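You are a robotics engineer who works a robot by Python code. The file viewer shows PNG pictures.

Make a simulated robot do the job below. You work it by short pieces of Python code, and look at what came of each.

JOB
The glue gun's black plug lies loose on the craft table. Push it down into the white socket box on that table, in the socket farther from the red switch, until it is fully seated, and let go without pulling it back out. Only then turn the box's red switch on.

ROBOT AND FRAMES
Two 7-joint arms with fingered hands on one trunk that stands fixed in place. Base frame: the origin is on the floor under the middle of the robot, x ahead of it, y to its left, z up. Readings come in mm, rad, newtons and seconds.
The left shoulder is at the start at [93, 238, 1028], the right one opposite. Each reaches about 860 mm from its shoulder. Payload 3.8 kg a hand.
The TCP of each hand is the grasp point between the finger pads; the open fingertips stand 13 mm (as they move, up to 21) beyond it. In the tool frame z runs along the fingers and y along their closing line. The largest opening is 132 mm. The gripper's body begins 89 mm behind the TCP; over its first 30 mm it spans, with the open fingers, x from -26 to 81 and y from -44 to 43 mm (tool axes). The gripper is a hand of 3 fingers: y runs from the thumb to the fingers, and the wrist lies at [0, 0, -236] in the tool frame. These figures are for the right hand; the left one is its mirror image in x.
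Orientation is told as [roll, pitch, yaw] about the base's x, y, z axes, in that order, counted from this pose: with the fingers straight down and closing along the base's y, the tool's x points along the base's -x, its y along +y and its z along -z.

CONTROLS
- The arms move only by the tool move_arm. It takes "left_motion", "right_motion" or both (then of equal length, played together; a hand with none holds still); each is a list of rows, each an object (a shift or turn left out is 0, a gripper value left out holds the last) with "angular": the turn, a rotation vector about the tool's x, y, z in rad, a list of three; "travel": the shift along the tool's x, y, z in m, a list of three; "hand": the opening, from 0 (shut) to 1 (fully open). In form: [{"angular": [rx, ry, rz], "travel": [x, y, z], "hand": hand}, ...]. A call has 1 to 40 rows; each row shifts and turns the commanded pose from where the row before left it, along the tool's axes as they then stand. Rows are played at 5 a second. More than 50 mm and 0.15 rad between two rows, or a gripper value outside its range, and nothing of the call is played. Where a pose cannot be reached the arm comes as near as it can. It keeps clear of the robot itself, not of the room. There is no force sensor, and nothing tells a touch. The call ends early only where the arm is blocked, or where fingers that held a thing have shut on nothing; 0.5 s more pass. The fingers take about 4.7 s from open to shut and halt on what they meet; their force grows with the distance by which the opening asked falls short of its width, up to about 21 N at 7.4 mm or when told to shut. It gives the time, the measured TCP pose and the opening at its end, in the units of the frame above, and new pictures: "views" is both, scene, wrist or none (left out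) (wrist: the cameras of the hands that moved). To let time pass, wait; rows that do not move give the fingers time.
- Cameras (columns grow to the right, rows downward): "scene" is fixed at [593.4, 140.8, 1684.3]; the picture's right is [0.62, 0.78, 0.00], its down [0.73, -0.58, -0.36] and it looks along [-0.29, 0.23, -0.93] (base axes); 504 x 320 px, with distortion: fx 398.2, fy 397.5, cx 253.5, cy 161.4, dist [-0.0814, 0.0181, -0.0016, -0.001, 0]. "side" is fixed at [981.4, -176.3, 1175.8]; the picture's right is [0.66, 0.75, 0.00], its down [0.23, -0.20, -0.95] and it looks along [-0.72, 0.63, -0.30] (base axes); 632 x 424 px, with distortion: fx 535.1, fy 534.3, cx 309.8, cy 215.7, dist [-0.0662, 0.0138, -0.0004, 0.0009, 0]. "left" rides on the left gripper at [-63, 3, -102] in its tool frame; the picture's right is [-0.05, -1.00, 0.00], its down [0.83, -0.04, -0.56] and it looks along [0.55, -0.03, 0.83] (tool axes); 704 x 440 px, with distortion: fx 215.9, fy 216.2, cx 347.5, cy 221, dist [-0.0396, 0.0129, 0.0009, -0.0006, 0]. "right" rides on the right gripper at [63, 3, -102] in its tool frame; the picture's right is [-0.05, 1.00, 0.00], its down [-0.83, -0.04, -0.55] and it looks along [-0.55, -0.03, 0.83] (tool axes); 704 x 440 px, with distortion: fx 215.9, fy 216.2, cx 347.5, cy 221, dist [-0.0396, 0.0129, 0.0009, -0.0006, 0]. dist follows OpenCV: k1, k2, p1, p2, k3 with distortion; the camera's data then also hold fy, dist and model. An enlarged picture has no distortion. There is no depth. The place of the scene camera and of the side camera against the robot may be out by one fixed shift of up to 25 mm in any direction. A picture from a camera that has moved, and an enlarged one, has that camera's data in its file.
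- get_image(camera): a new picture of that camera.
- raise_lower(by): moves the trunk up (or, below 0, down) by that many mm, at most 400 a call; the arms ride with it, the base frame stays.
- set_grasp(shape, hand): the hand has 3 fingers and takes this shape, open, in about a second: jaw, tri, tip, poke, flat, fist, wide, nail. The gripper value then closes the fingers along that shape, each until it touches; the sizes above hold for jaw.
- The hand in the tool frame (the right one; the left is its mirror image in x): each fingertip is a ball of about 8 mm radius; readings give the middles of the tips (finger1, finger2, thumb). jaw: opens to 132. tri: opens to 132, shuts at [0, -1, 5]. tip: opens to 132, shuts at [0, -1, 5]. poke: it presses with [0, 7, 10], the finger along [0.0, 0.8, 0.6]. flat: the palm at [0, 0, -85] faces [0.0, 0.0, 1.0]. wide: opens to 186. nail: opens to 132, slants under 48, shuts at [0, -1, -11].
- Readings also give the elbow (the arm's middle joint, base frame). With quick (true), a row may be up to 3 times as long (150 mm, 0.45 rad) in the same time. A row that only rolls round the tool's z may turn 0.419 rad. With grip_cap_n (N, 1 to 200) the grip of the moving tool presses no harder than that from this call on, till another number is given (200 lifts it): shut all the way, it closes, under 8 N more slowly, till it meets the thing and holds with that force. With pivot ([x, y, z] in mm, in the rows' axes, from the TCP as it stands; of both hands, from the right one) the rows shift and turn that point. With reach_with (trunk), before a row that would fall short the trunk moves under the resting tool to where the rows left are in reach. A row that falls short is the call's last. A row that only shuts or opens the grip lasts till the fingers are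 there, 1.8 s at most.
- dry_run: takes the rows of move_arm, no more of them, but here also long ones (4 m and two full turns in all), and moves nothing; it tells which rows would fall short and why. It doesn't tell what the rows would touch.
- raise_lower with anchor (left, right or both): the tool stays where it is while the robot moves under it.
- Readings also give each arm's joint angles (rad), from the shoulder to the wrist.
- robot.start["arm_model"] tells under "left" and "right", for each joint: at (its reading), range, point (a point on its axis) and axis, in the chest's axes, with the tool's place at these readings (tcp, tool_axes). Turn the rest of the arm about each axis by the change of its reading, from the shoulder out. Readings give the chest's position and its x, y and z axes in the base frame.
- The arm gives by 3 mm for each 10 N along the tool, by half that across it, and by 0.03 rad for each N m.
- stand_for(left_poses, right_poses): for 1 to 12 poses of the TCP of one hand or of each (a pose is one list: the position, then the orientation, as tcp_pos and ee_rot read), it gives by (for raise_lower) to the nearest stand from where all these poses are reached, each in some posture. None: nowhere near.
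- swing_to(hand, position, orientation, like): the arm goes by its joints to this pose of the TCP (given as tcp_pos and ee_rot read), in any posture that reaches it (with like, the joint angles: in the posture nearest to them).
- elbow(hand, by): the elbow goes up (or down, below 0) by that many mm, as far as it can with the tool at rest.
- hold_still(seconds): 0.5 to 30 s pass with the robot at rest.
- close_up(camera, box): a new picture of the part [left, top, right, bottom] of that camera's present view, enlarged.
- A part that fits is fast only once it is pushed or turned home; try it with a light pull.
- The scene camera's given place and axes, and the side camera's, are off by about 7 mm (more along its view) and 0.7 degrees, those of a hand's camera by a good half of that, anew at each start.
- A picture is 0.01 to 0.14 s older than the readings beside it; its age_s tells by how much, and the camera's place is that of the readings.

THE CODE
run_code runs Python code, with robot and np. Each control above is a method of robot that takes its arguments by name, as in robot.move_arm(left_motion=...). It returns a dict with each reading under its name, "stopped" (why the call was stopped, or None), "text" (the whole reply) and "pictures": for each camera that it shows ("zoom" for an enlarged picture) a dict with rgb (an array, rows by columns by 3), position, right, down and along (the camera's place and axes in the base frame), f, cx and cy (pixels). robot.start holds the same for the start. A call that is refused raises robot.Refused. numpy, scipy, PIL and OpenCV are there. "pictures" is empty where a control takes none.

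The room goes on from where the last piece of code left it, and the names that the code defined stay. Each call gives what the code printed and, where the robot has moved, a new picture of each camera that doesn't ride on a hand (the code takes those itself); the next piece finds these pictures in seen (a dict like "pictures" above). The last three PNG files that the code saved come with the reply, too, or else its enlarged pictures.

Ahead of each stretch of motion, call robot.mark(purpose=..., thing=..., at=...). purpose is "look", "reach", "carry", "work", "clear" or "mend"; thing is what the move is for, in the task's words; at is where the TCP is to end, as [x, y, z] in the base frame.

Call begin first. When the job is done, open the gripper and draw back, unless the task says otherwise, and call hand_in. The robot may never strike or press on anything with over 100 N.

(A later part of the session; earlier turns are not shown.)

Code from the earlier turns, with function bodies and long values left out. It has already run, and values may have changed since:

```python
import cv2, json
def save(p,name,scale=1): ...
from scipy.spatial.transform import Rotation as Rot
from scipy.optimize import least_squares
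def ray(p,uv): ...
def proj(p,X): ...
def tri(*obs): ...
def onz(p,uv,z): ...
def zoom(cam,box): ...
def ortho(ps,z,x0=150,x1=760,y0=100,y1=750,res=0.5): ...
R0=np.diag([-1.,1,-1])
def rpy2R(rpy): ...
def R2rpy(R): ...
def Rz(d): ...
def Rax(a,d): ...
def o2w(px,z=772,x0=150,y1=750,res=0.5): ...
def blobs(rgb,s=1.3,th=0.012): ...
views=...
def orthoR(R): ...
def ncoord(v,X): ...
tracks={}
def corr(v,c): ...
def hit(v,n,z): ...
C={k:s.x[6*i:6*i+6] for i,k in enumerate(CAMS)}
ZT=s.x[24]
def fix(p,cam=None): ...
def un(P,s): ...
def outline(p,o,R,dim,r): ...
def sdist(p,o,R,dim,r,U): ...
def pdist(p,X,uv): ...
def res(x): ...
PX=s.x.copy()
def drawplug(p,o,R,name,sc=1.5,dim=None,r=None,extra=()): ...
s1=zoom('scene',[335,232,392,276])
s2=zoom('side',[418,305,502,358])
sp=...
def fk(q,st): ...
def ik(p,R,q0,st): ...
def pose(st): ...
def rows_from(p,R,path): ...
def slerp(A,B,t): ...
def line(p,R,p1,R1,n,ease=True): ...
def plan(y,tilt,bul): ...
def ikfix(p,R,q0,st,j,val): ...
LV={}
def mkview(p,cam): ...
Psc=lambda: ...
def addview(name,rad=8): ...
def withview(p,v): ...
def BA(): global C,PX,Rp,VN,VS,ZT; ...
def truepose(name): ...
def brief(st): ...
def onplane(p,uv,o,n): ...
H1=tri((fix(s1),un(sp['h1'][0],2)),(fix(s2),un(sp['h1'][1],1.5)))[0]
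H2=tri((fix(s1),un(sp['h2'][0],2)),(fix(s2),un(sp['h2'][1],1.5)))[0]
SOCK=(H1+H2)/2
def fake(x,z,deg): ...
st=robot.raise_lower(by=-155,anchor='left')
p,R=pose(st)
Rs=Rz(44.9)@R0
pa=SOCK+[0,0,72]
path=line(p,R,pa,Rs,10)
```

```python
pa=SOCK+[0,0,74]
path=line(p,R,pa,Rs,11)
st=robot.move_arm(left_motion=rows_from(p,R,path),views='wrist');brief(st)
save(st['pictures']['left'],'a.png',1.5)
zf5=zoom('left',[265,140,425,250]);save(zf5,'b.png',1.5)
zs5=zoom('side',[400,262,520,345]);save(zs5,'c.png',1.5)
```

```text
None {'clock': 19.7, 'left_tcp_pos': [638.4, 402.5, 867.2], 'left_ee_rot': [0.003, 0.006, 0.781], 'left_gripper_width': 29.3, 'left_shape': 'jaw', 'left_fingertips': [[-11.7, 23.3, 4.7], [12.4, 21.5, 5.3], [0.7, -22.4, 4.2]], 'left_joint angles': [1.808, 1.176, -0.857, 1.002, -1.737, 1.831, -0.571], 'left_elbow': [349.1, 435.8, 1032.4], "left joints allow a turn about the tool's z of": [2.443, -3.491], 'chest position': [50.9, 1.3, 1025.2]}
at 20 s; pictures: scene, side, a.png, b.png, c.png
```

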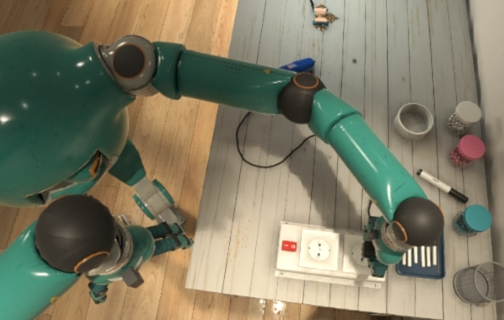

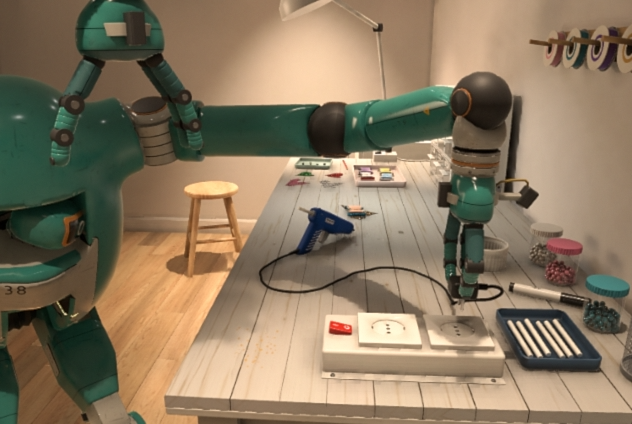

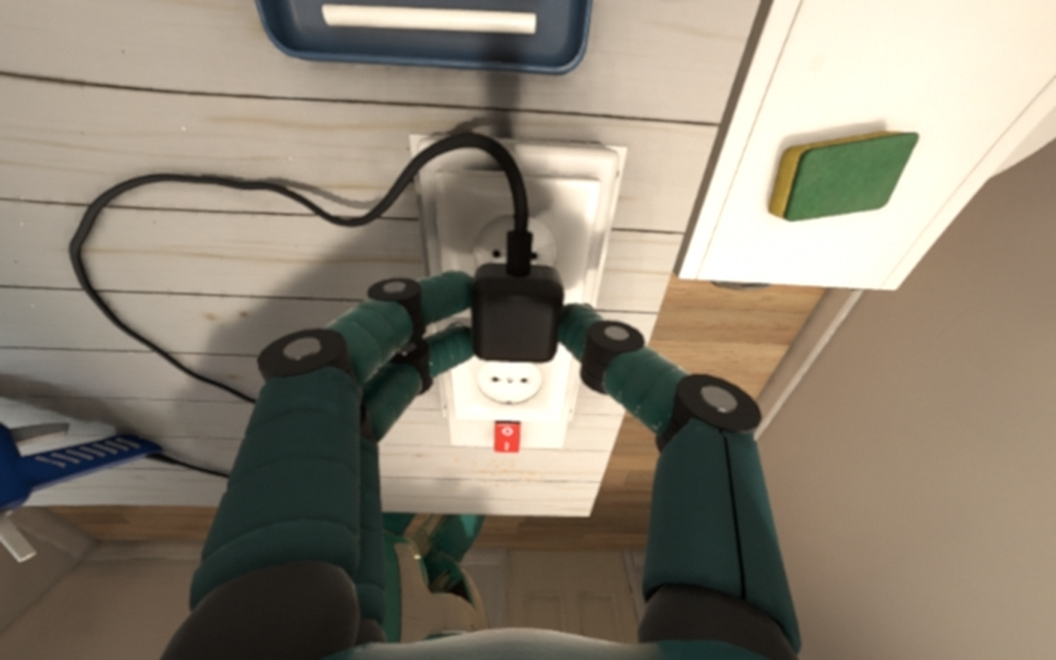

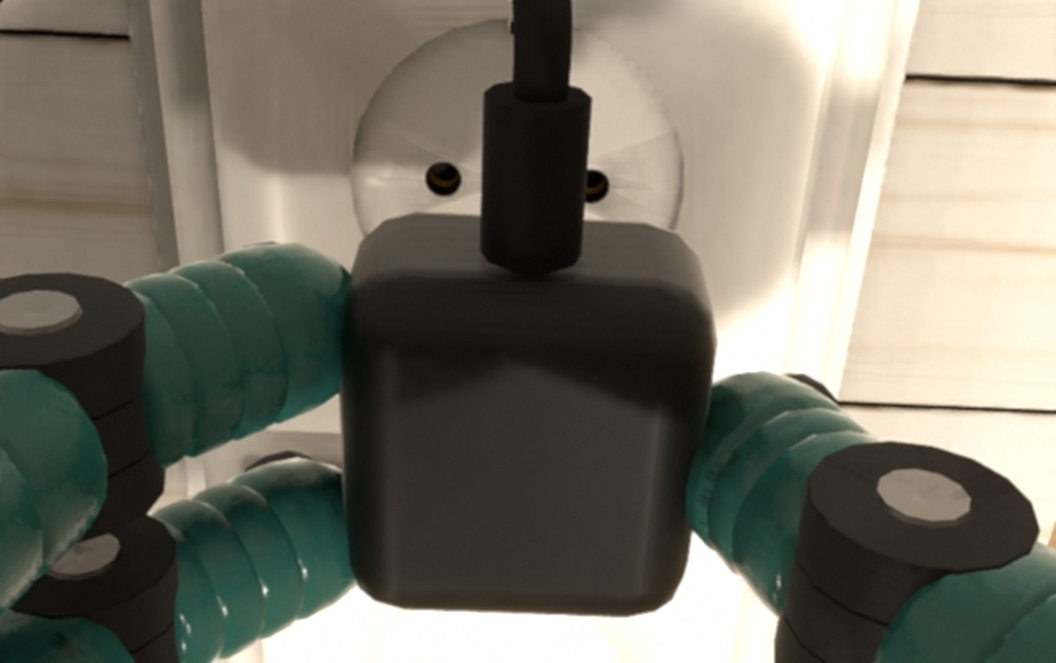

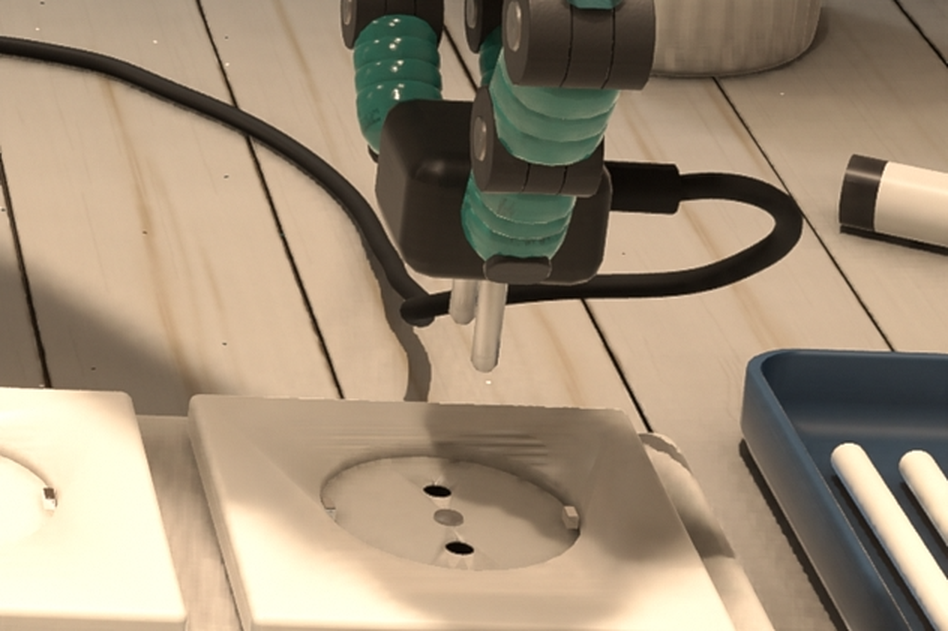

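```python
LV['L4']=dict(st=st,tiles=[zoom('left',[x,y,x+160,y+100]) for x in (0,135,270,405) for y in (0,85,170,255)])
addview('L4');BA()
H1=tri((fix(s1),un(sp['h1'][0],2)),(fix(s2),un(sp['h1'][1],1.5)))[0];H2=tri((fix(s1),un(sp['h2'][0],2)),(fix(s2),un(sp['h2'][1],1.5)))[0]
SOCK=(H1+H2)/2;print(H1,H2,SOCK,np.linalg.norm(H1-H2))
print((proj(withview(zf5,VS['L4']),[H1,H2])+.5)*1.5-.5,(proj(fix(zs5),[H1,H2])+.5)*1.5-.5)
zs6=zoom('side',[436,270,496,312]);save(zs6,'a.png',1.5)
zc6=zoom('scene',[345,230,400,275]);save(zc6,'b.png',2)
```

```text
L4 [-1.773  0.128] 92 0.17215365113709818
scene [-6.363 14.827 10.385  0.912 -0.106 -0.482]
side [  2.369  16.442 -11.079   0.286   0.253  -0.169]
left [ 1.08  -2.642 -2.04  -0.229  0.453  0.172]
right [-1.941 -0.314  2.641 -0.104  0.2   -0.172]
  left [-0.107 -0.251  0.005  0.011 -0.071  0.046]
  right [-0.132 -0.021  0.078 -0.017  0.032 -0.028]
  L1 [-0.489 -0.435  0.62   0.006 -0.068 -0.001]
  L2 [ 0.185  1.053 -0.268 -0.087  0.096 -0.094]
  L3 [ 1.125  0.32   0.281 -0.053  0.097  0.076]
  L4 [ 0.157 -0.279 -0.351  0.042  0.084 -0.012]
zt 751.926739141175 0.7144052083063341 shift [  7.46   -8.682 -12.552]
plug [244.977 336.978 770.281  11.587  -0.301  10.119  33.728  35.628  23.898   5.904  17.12    9.673  32.264  14.039] [0.461 0.437 0.721 0.328 0.364 0.232]
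known [-0.376  0.038 -0.121  0.572 -0.096  0.138 -1.115 -0.877 -1.688 -0.21   0.32   0.331] med 0.33265456164033924
[628.995 410.159 793.875] [643.923 395.165 794.015] [636.459 402.662 793.945] 21.158944839276348
[[444.487 181.582]
 [593.713 189.25 ]] [[436.469 491.951]
 [459.037 548.743]]
at 20 s; pictures: a.png, b.png
```

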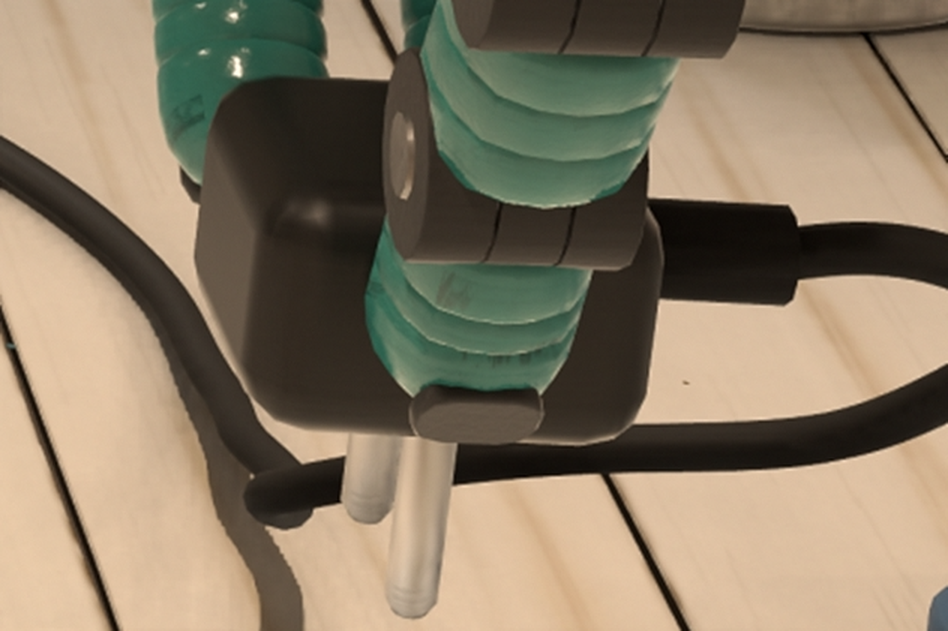

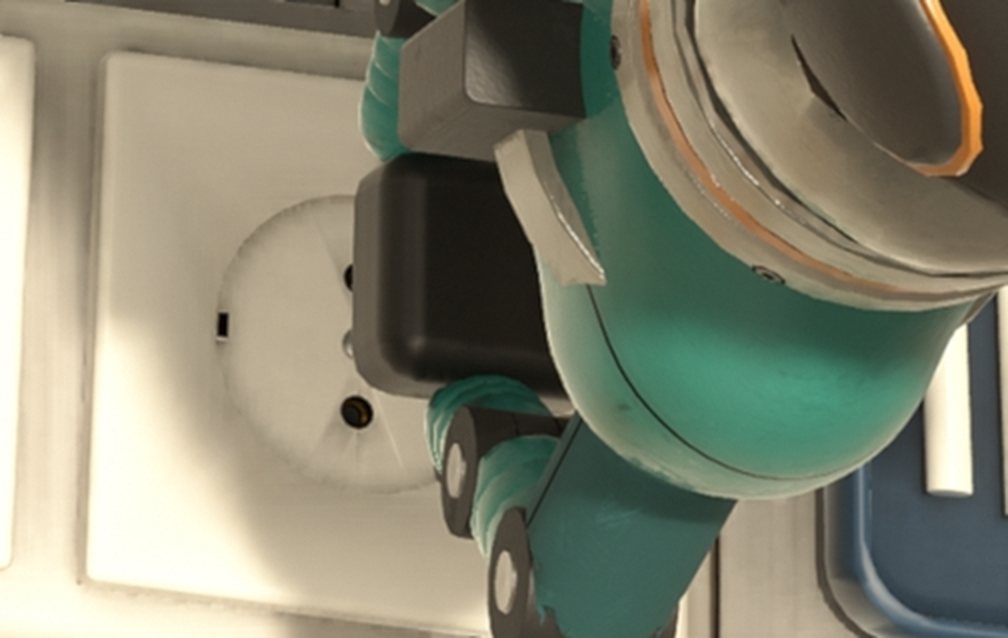

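```python
def alignview(p,X,U):
    # shift camera across its view so that X projects on U
    q=dict(p)
    def f(d):
        q['position']=p['position']+d[0]*p['right']+d[1]*p['down'];return (proj(q,X)-U).ravel()
    s=least_squares(f,[0,0]);f(s.x);print('align',s.x);return q
pL=alignview(withview(zf5,VS['L4']),[H1,H2],un([(443,179),(592,186.5)],1.5))
obs=[(pL,un([(420,213),(460,215),(610,222),(650,225),(680,238),(700,268),(714,320),(714,360),(686,560),(678,592),(640,615),(520,613),(410,608),(370,596),(388,221),(362,242),(340,400),(342,460)],1.5)),
(fix(zs6),un([(255,77),(340,79),(375,80),(226,95),(195,250),(215,320),(243,380),(272,418),(310,431),(570,444),(610,440),(636,420),(648,385),(658,310)],1.5)),
(fix(zc6),un([(355,200),(353,280),(352,350),(362,378),(385,392),(415,398),(370,172)],2))]
print((proj(fix(zc6),[H2])+.5)*2-.5)
RS=Rz(np.degrees(np.arctan2(*(H1-H2)[1::-1])))
def fitplug(obs,ptobs,x0,free=False):
    def f(x):
        o=SOCK+RS@x[:3];R=RS@Rot.from_rotvec(np.radians(x[3:6])).as_matrix()
        r=[sdist(p,o,R,PX[6:9],PX[9],U) for p,U in obs]
        r+=[pdist(p,o+R@np.array(v),uv) for p,v,uv in ptobs]
        return np.concatenate(r)
    s=least_squares(f,x0);sd=np.sqrt(np.diag(np.linalg.inv(s.jac.T@s.jac)))*s.fun.std()
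    print('fit',s.x,'sd',sd,'rms',s.fun.std());print(s.fun)
    return s.x,SOCK+RS@s.x[:3],RS@Rot.from_rotvec(np.radians(s.x[3:6])).as_matrix()
L_,sp_=PX[10],PX[11]
ptobs=[(fix(zs6),[-sp_,0,-L_],un((414,592),1.5)),(fix(zs6),[sp_,0,-L_],un((367,498),1.5)),(fix(zs6),[0,-PX[12],PX[13]],un((791,255),1.5)),(pL,[0,-PX[12],PX[13]],un((538,99),1.5))]
x,o,Rq=fitplug(obs,ptobs,[0,0,54,0,0,0])
pt,Rt=pose(st);print('plug in tool',Rt.T@(o-pt))
for (p_,U),n in zip(obs,'abc'): drawplug(p_,o,Rq,n+'.png',extra=[H1,H2])
```

```text
align [0.227 0.378]
[[356.576 412.164]]
fit [-1.211 -1.499 55.164  1.107 -0.002  0.255] sd [0.062 0.038 0.045 0.157 0.235 0.146] rms 0.14320004059813085
[-0.009 -0.033 -0.072 -0.18  -0.135 -0.036 -0.029 -0.118 -0.202  0.16   0.012  0.06  -0.069 -0.027 -0.237 -0.004  0.01   0.071 -0.025 -0.141 -0.084
 -0.109 -0.002  0.056 -0.116 -0.077  0.054  0.083  0.251  0.268  0.112  0.144 -0.036  0.014 -0.034 -0.044 -0.169  0.09   0.05  -0.218  0.342  0.078
  0.098 -0.189 -0.236  0.027 -0.474]
plug in tool [-0.346  0.22  18.09 ]
at 20 s; pictures: a.png, b.png, c.png
```

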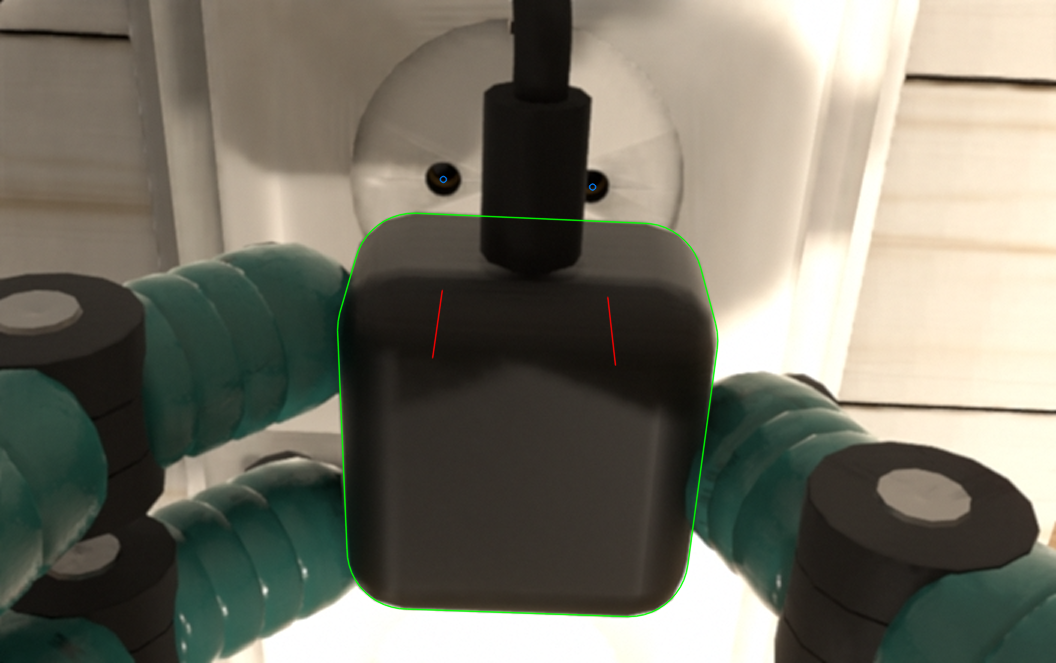

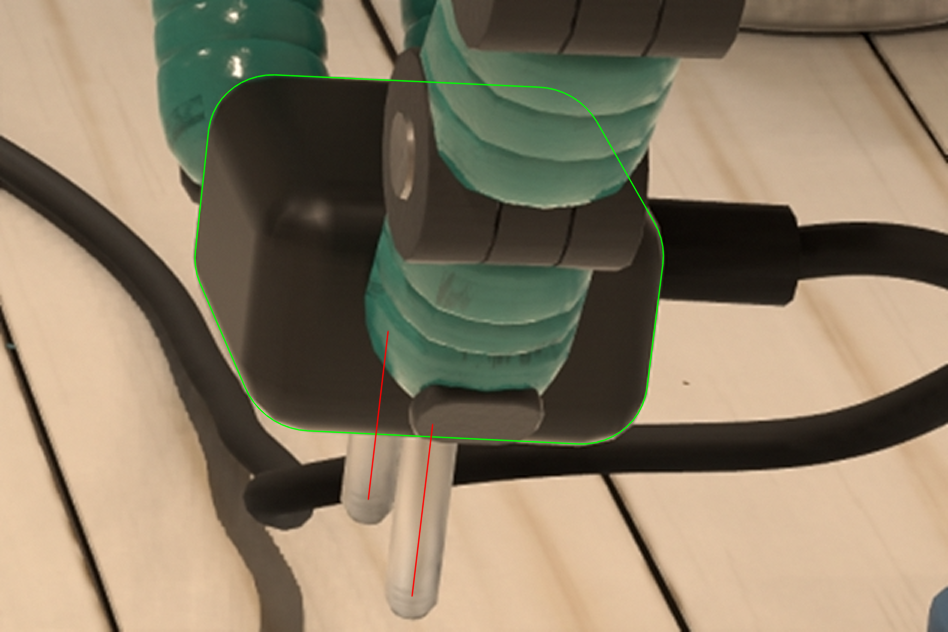

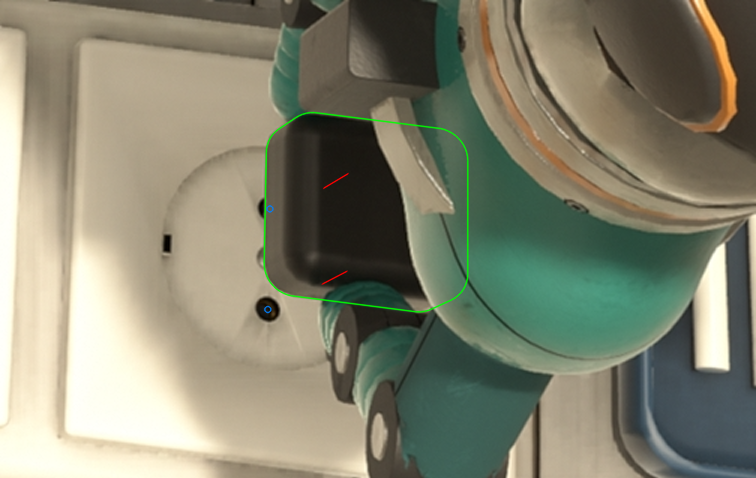

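```python
def plugmove(st,o,Rq,o1,R1,n,ease=True):
    pt,Rt=pose(st);Q=R1@Rq.T
    p1=o1+Q@(pt-o);return rows_from(pt,Rt,line(pt,Rt,p1,Q@Rt,n,ease)),p1
camrel=(VS['L4']['R'].T@(o-pL['position']),VS['L4']['R'].T@Rq)
rows,p1=plugmove(st,o,Rq,SOCK+[0,0,22.5],RS,4)
robot.mark(purpose='carry',thing="glue gun's black plug",at=[float(a) for a in p1])
st=robot.move_arm(left_motion=rows);brief(st)
zf7=zoom('left',[265,140,425,250]);save(zf7,'a.png',1.5)
zs7=zoom('side',[428,290,500,338]);save(zs7,'b.png',1.5)
zc7=zoom('scene',[345,230,400,275]);save(zc7,'c.png',2)
```

```text
None {'clock': 20.9, 'left_tcp_pos': [636.6, 399.9, 834.5], 'left_ee_rot': [0.005, -0.015, 0.78], 'left_gripper_width': 29.3, 'left_shape': 'jaw', 'left_fingertips': [[-11.8, 22.5, 5.0], [12.4, 21.5, 5.3], [0.7, -22.4, 4.2]], 'left_joint angles': [1.733, 1.185, -0.859, 1.07, -1.742, 1.763, -0.532], 'left_elbow': [343.4, 444.4, 1020.0], "left joints allow a turn about the tool's z of": [2.443, -3.491], 'chest position': [50.8, 1.4, 1025.2]}
at 21 s; pictures: scene, side, a.png, b.png, c.png
```

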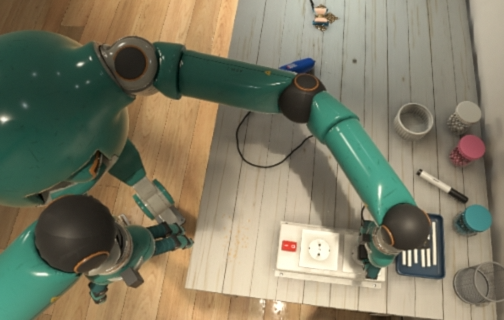

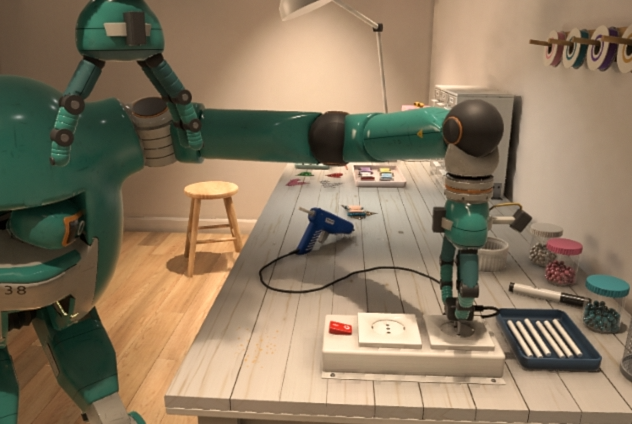

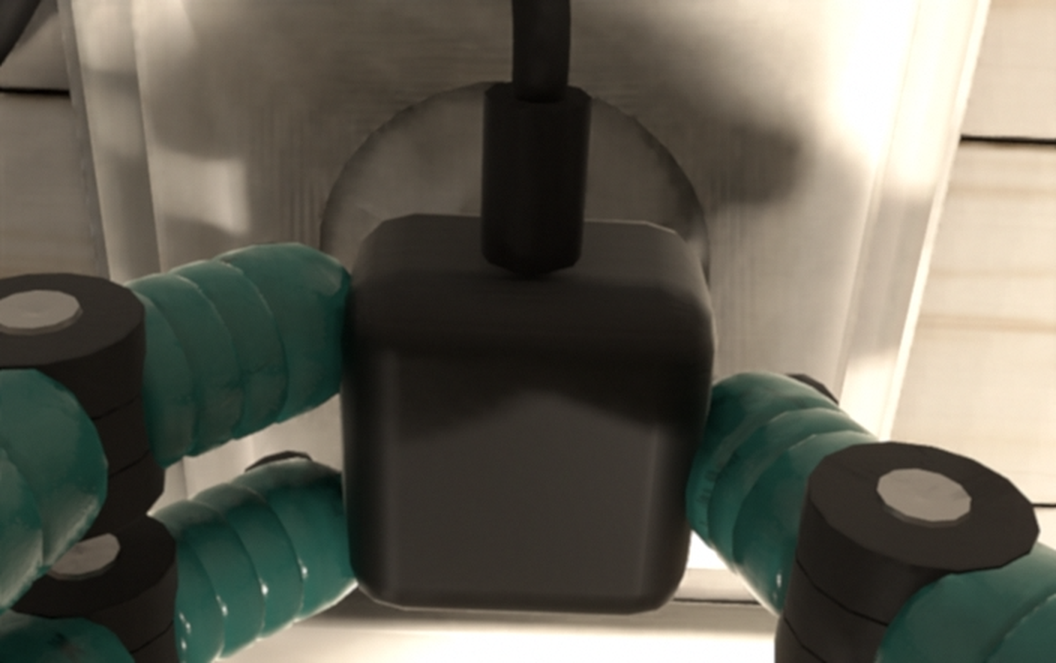

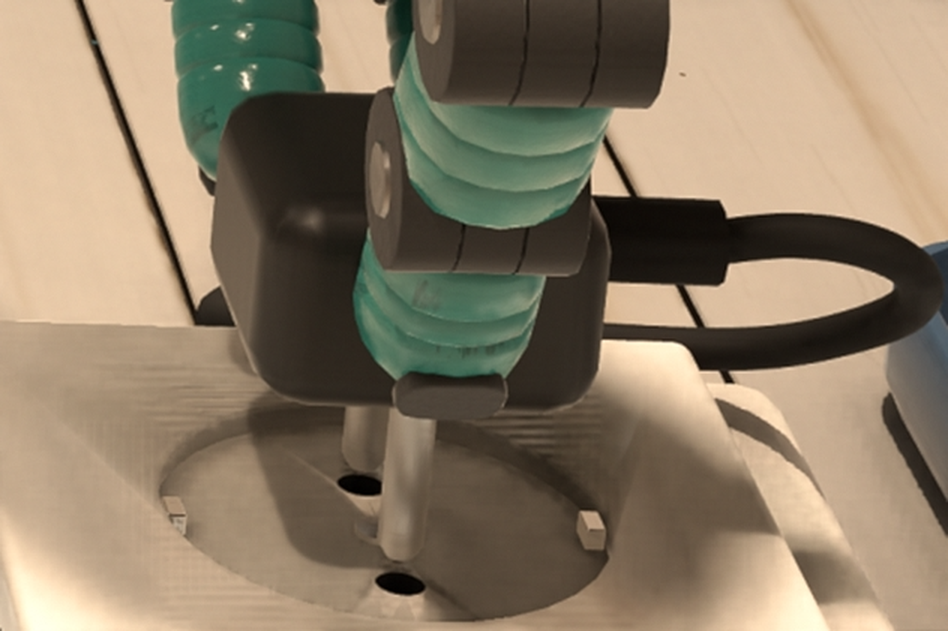

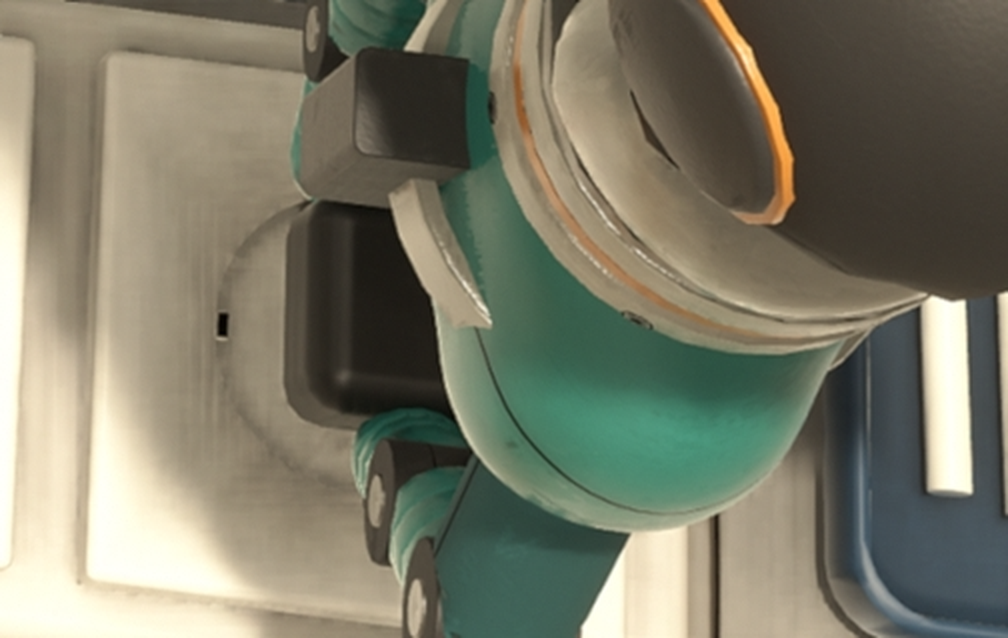

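```python
LV['L5']=dict(st=st,tiles=[zoom('left',[x,y,x+160,y+100]) for x in (0,135,270,405) for y in (0,85,170,255)])
addview('L5')
def locate(name):
    T=[t for t in tracks.values() if name in t]
    P=hit(VS['scene'],np.array([t['scene'] for t in T]),ZT);N=np.array([t[name] for t in T])
    def f(x):
        v=corr(corr(views[name],x),C['left']);e=(hit(v,N,ZT)-P)[:,:2].ravel()/0.25
        return np.r_[np.sign(e)*np.sqrt(np.log1p(e*e)),x[:3]/0.8,x[3:]/0.002]
    s=least_squares(f,np.zeros(6),x_scale='jac');print(s.x);return corr(corr(views[name],s.x),C['left'])
v5=locate('L5')
pos5=v5['pos']+v5['R']@[0.227,0.378,0]
o5=pos5+v5['R']@camrel[0];R5=v5['R']@camrel[1]
print('by hand cam',RS.T@(o5-SOCK),np.degrees(Rot.from_matrix(RS.T@R5).as_rotvec()))
obs2=[(fix(zs7),un([(265,92),(330,92),(360,93),(240,108),(211,245),(232,315),(255,365),(280,394),(310,404),(540,409),(570,403),(592,382),(602,340),(607,290)],1.5)),
(fix(zc7),un([(287,240),(285,310),(284,385),(294,411),(320,426),(345,429),(302,213),(325,201),(375,207)],2))]
ptobs2=[(fix(zs7),[-sp_,0,-L_],un((404,539),1.5)),(fix(zs7),[sp_,0,-L_],un((365,451),1.5)),(fix(zs7),[0,-PX[12],PX[13]],un((722,243),1.5))]
x,o,Rq=fitplug(obs2,ptobs2,[0,0,22,0,0,0])
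pL5=withview(zf7,dict(v5,pos=pos5))
x,o,Rq=fitplug(obs2+[(pL5,obs[0][1])],ptobs2+[(pL5,)+ptobs[3][1:]],x)
drawplug(fix(zs7),o,Rq,'a.png',extra=[H1,H2]);drawplug(pL5,o,Rq,'b.png',extra=[H1,H2]+[SOCK+RS@[23*np.cos(a),23*np.sin(a),0] for a in np.arange(0,6.28,np.pi/8)])
```

```text
L5 [1.201 0.921] 87 0.18914913398940106
[ 0.302  0.675  0.422 -0.    -0.001 -0.002]
by hand cam [-1.471  0.654 22.683] [-0.061 -0.174  0.246]
fit [-1.903  0.386 22.778  0.005 -0.406  0.464] sd [0.224 0.106 0.159 0.376 0.603 0.557] rms 0.3201049845416091
[-0.097 -0.047 -0.059 -0.414  0.086  0.241 -0.129 -0.176 -0.062 -0.314 -0.277 -0.197 -0.027 -0.071  0.093  0.135  0.039 -0.344 -0.555 -0.565  0.284
 -0.212 -1.456 -0.186  0.172  0.01  -0.178 -0.081 -0.269]
fit [-1.73   0.484 22.73  -0.234  0.16   0.602] sd [0.132 0.083 0.1   0.341 0.497 0.307] rms 0.3133767130472299
[-0.102 -0.029 -0.056 -0.565 -0.107  0.088 -0.208 -0.14   0.05  -0.082 -0.     0.043  0.167  0.164 -0.113 -0.014 -0.055 -0.277 -0.345 -0.344  0.017
 -0.608 -1.753 -0.09  -0.131 -0.228 -0.366 -0.39  -0.278 -0.2   -0.252 -0.457 -0.012  0.054  0.149  0.006  0.188 -0.231  0.093  0.155  0.261 -0.186
  0.126 -0.054 -0.054 -0.329 -0.532  0.011 -0.56 ]
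at 21 s; pictures: a.png, b.png
```

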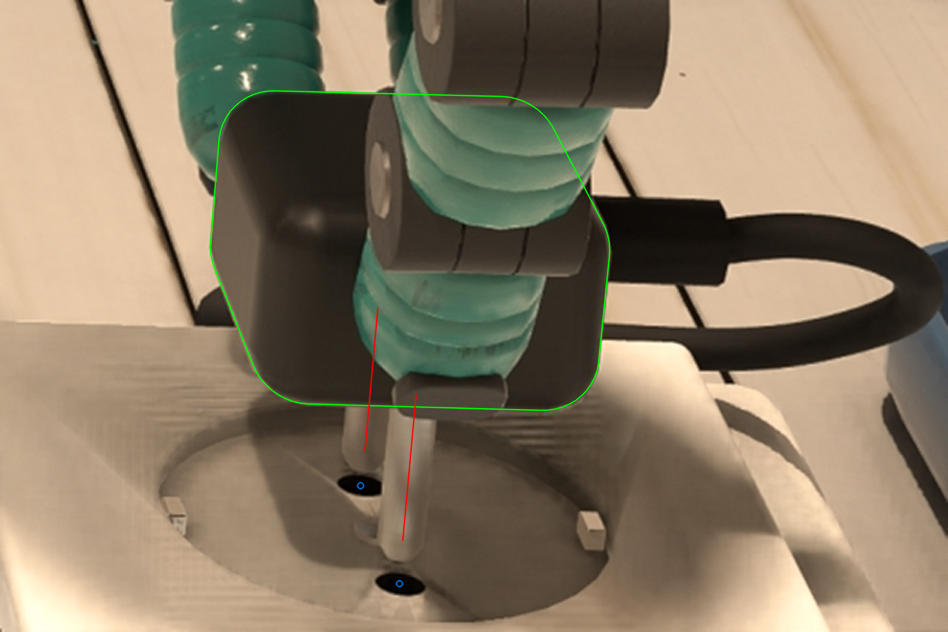

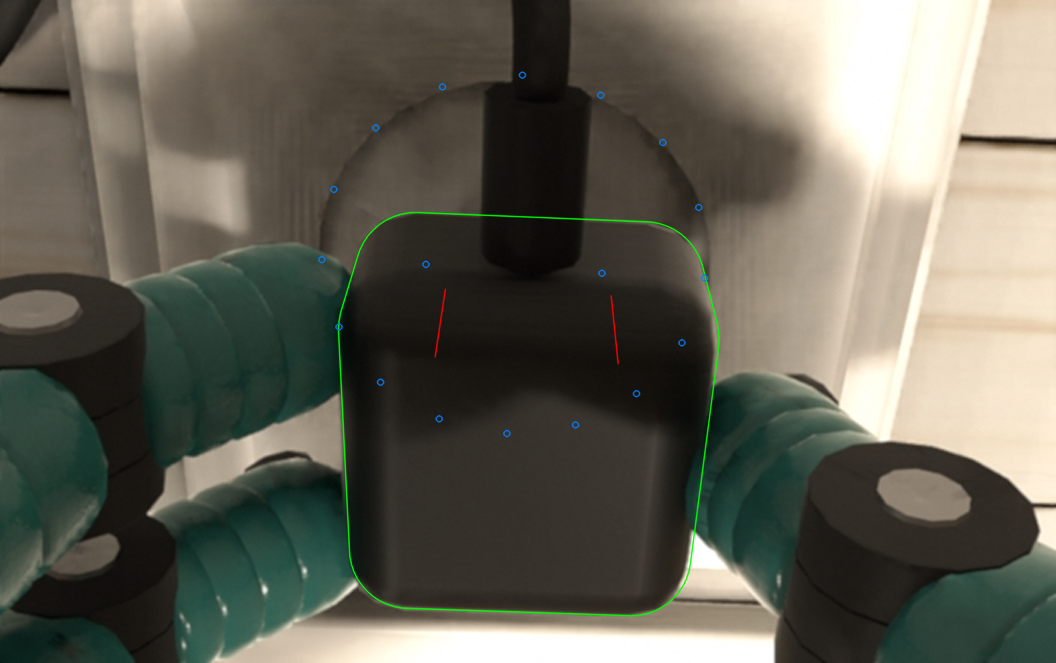

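```python
o=SOCK+RS@[-1.6,0.5,22.7];Rq=RS@Rz(0.3)
oref=o.copy()
rows,p1=plugmove(st,o,Rq,SOCK+[0,0,21.2],RS,1)
robot.mark(purpose='work',thing="glue gun's black plug into the socket farther from the switch",at=[float(a) for a in SOCK+[0,0,18]])
st=robot.move_arm(left_motion=rows);brief(st)
def match(a,b,box,s):
    l,t,r,bt=[int(v/s) for v in box]
    f=lambda im:np.clip(cv2.GaussianBlur(im.astype(np.float32),(0,0),0.8),0,130)
    m=cv2.matchTemplate(f(b['rgb']),f(a['rgb'])[t:bt,l:r],cv2.TM_CCOEFF_NORMED)
    v,u=np.unravel_index(m.argmax(),m.shape)
    du=.5*(m[v,u-1]-m[v,u+1])/(m[v,u-1]-2*m[v,u]+m[v,u+1]);dv=.5*(m[v-1,u]-m[v+1,u])/(m[v-1,u]-2*m[v,u]+m[v+1,u])
    return np.array([u+du-l,v+dv-t]),m.max()
def measure(name):
    global zf8,zs8,zc8
    LV[name]=dict(st=st,tiles=[zoom('left',[x,y,x+160,y+100]) for x in (0,135,270,405) for y in (0,85,170,255)])
    addview(name);v=locate(name)
    pos=v['pos']+v['R']@[0.227,0.378,0];o=pos+v['R']@camrel[0];Rr=v['R']@camrel[1]
    print('by hand cam',RS.T@(o-SOCK),np.degrees(Rot.from_matrix(RS.T@Rr).as_rotvec()))
    zf8=zoom('left',[265,140,425,250]);zs8=zoom('side',[428,290,500,338]);zc8=zoom('scene',[345,230,400,275])
    print('plug shift in hand (px)',match(zf7,zf8,[470,70,605,280],1.5))
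    drawplug(withview(zf8,dict(v,pos=pos)),o,Rr,'a.png');drawplug(fix(zs8),o,Rr,'b.png');drawplug(fix(zc8),o,Rr,'c.png',sc=2)
    return o,Rr
o,Rq=measure('L6')
```

```text
None {'clock': 21.5, 'left_tcp_pos': [634.1, 404.7, 833.6], 'left_ee_rot': [0.008, -0.023, 0.773], 'left_gripper_width': 29.3, 'left_shape': 'jaw', 'left_fingertips': [[-11.8, 22.5, 5.0], [12.4, 21.5, 5.3], [0.7, -22.4, 4.2]], 'left_joint angles': [1.723, 1.196, -0.859, 1.087, -1.744, 1.754, -0.536], 'left_elbow': [343.0, 449.1, 1017.9], "left joints allow a turn about the tool's z of": [2.443, -3.491], 'chest position': [50.8, 1.3, 1025.2]}
L6 [-2.858 -1.105] 48 0.13765476163399976
[ 0.419 -0.561  0.875  0.001  0.002  0.001]
by hand cam [ 1.496 -0.93  20.798] [-0.479 -0.126 -0.255]
plug shift in hand (px) (array([0.043, 0.687]), np.float32(0.9823756))
at 21 s; pictures: scene, side, a.png, b.png, c.png
```

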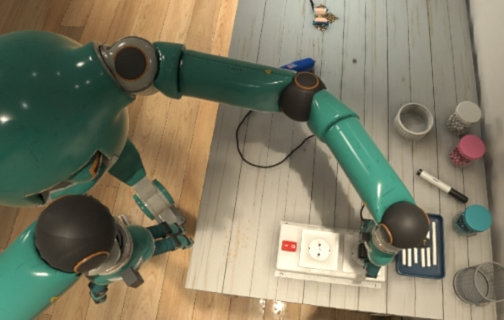

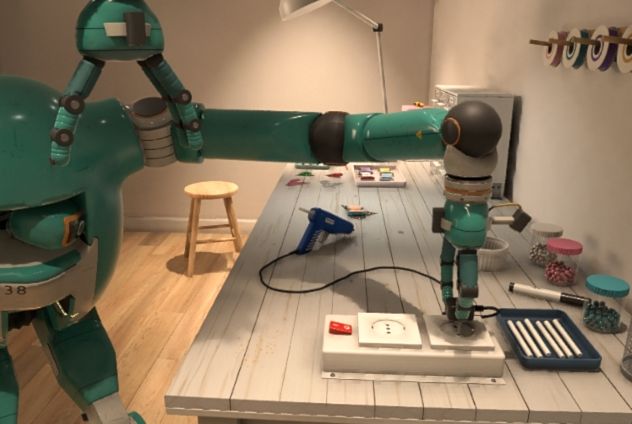

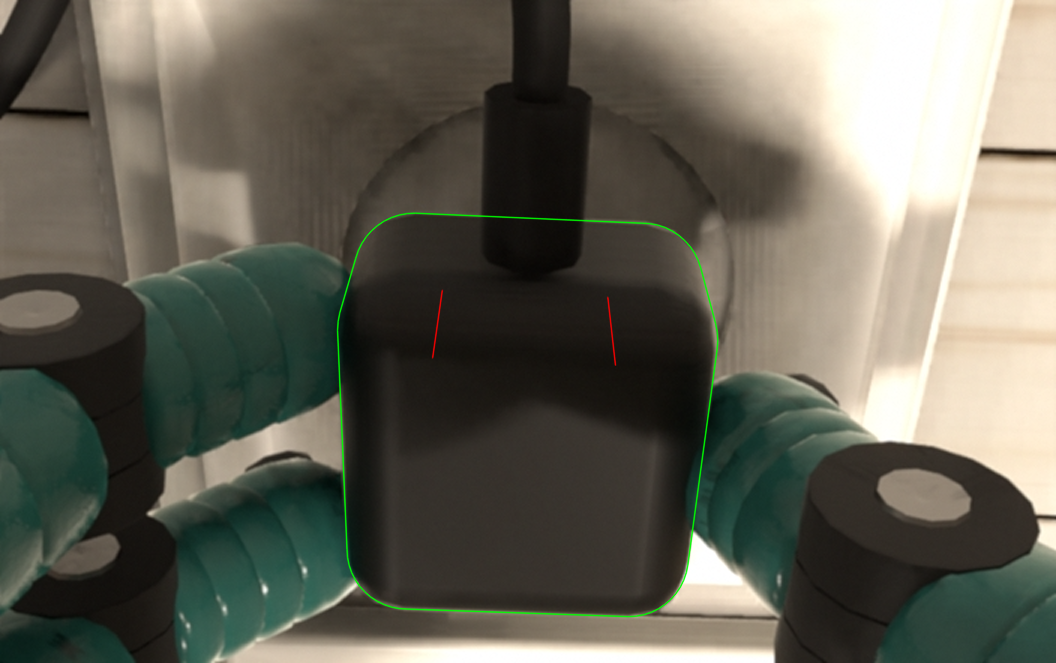

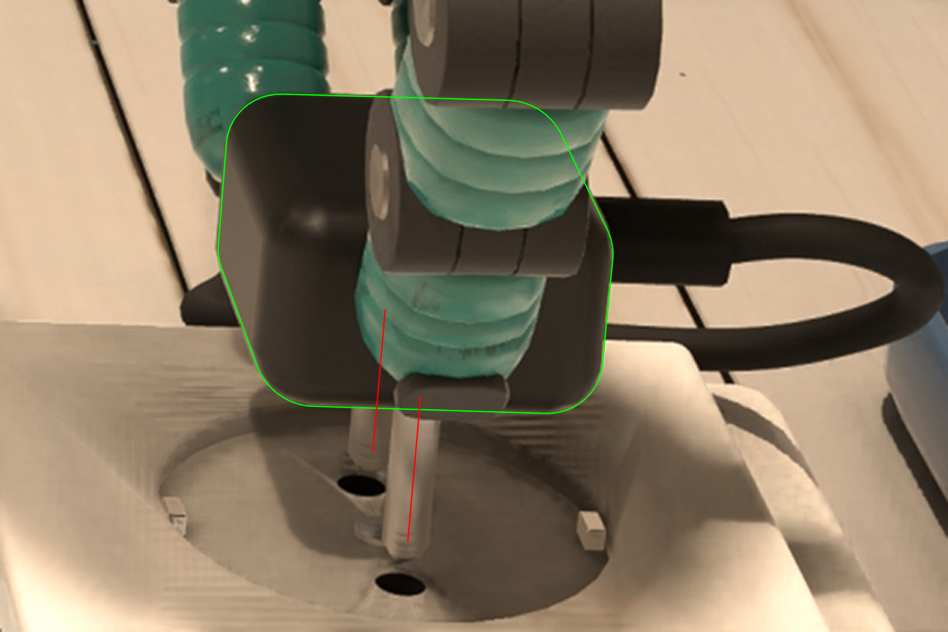

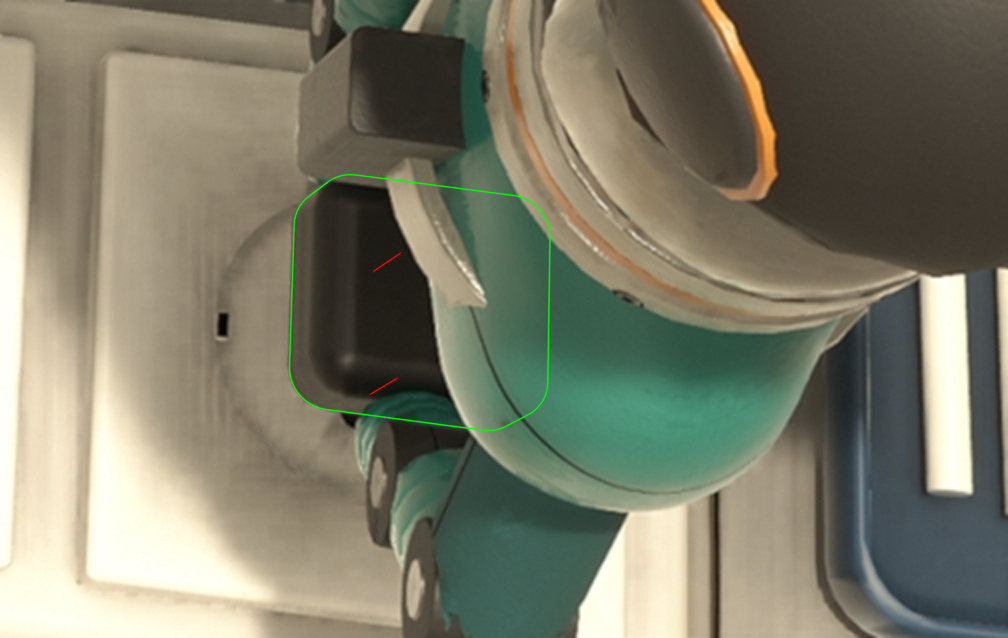

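```python
pt,Rt=pose(st)
def srow(d,**k): return dict(travel=[float(a) for a in Rt.T@RS@np.array(d,float)/1000],**k)
st=robot.move_arm(left_motion=[srow([-1.2,0.6,-0.7]),srow([0,0,-1.5]),srow([0,0,-2]),srow([0,0,-2])]);brief(st)
o,Rq=measure('L7')
```

```text
None {'clock': 22.5, 'left_tcp_pos': [635.6, 401.1, 828.9], 'left_ee_rot': [0.005, -0.022, 0.774], 'left_gripper_width': 29.4, 'left_shape': 'jaw', 'left_fingertips': [[-11.8, 22.5, 5.0], [12.4, 21.5, 5.3], [0.7, -22.4, 4.2]], 'left_joint angles': [1.716, 1.194, -0.859, 1.091, -1.744, 1.745, -0.531], 'left_elbow': [342.1, 449.3, 1013.9], "left joints allow a turn about the tool's z of": [2.443, -3.491], 'chest position': [50.6, 1.3, 1025.3]}
L7 [-0.5    0.677] 86 0.1643869670572492
[ 0.128  1.096  1.132  0.002  0.    -0.001]
by hand cam [ 0.296  0.429 16.648] [-0.598 -0.181 -0.203]
plug shift in hand (px) (array([0.044, 1.339]), np.float32(0.9779662))
at 23 s; pictures: scene, side, a.png, b.png, c.png
```

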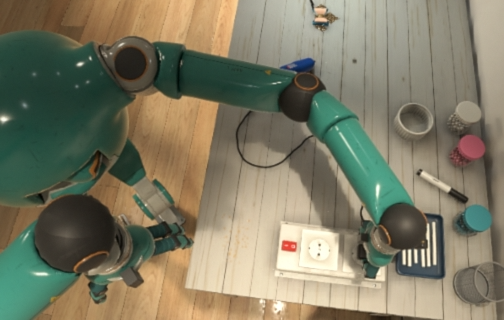

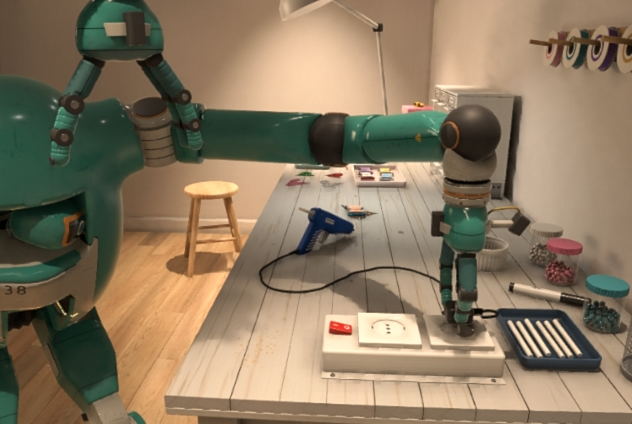

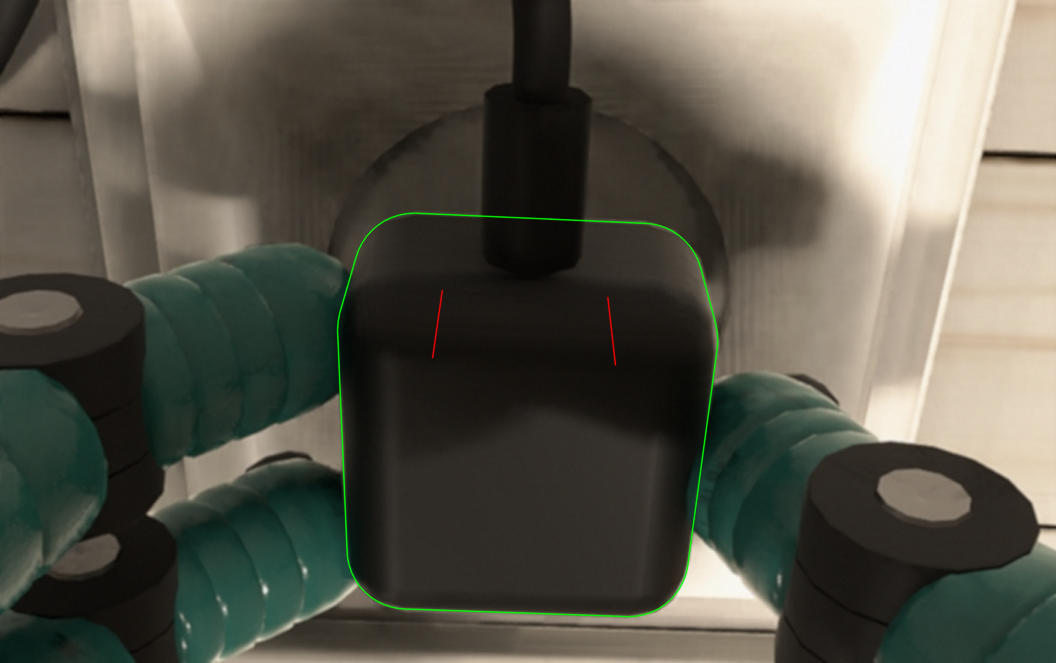

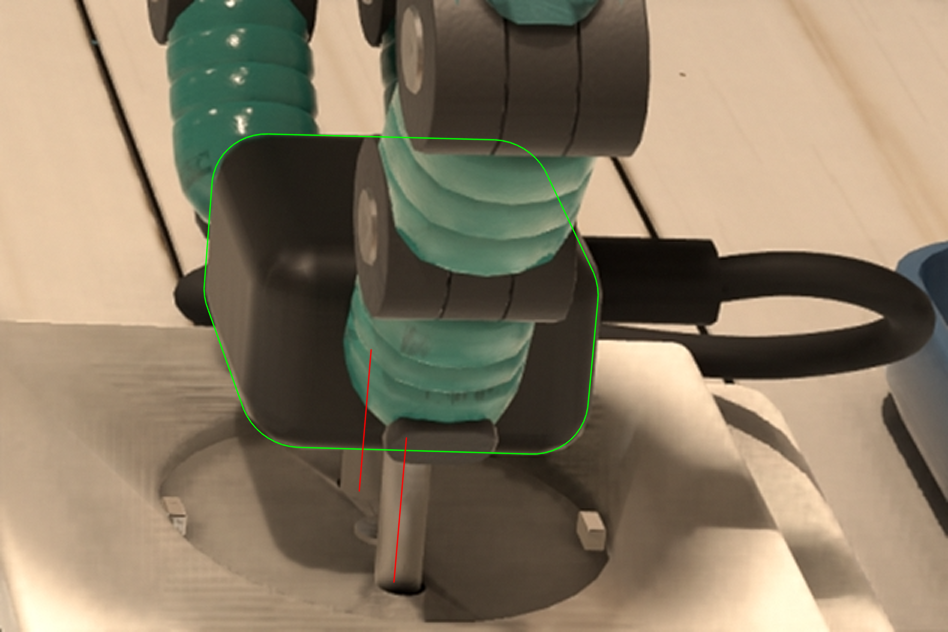

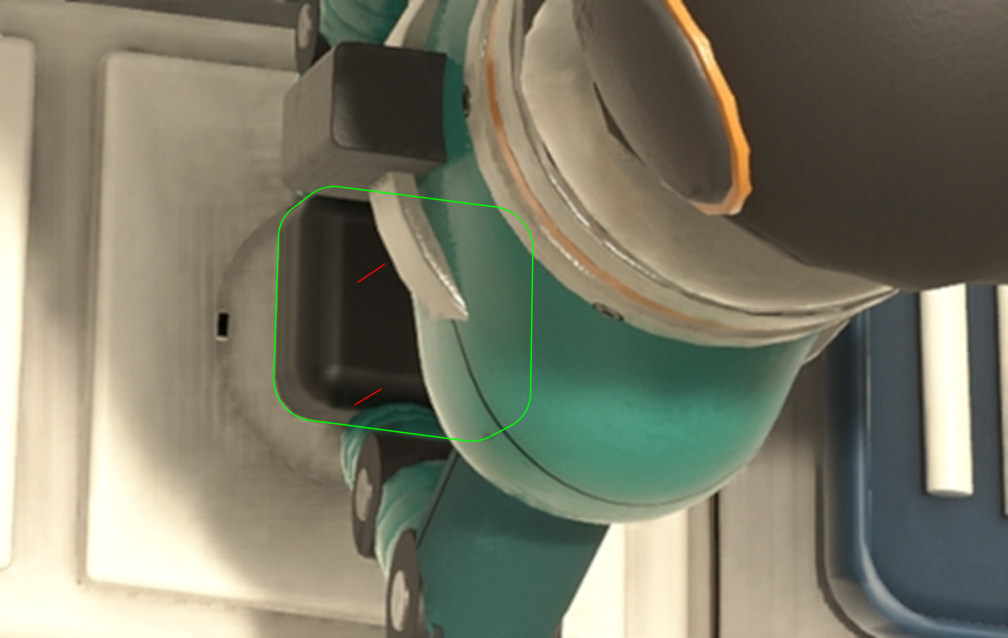

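```python
pt,Rt=pose(st)
st=robot.move_arm(left_motion=[srow([0,0,-3]) for i in range(7)]);brief(st)
o,Rq=measure('L8')
```

```text
None {'clock': 24.4, 'left_tcp_pos': [634.7, 402.2, 819.2], 'left_ee_rot': [-0.004, -0.023, 0.775], 'left_gripper_width': 30.7, 'left_shape': 'jaw', 'left_fingertips': [[-11.8, 22.5, 5.0], [12.4, 21.5, 5.3], [-0.5, -21.2, 2.8]], 'left_joint angles': [1.691, 1.19, -0.855, 1.093, -1.744, 1.717, -0.531], 'left_elbow': [339.7, 449.5, 1009.8], "left joints allow a turn about the tool's z of": [2.443, -3.491], 'chest position': [50.3, -0.9, 1025.2]}
L8 [-1.14   0.266] 61 0.1942236447378797
[ 0.064 -0.02   1.3   -0.     0.001 -0.   ]
by hand cam [-0.406  0.64   5.77 ] [-0.663  0.382 -0.112]
plug shift in hand (px) (array([-1.523,  6.409]), np.float32(0.9106784))
at 24 s; pictures: scene, side, a.png, b.png, c.png
```

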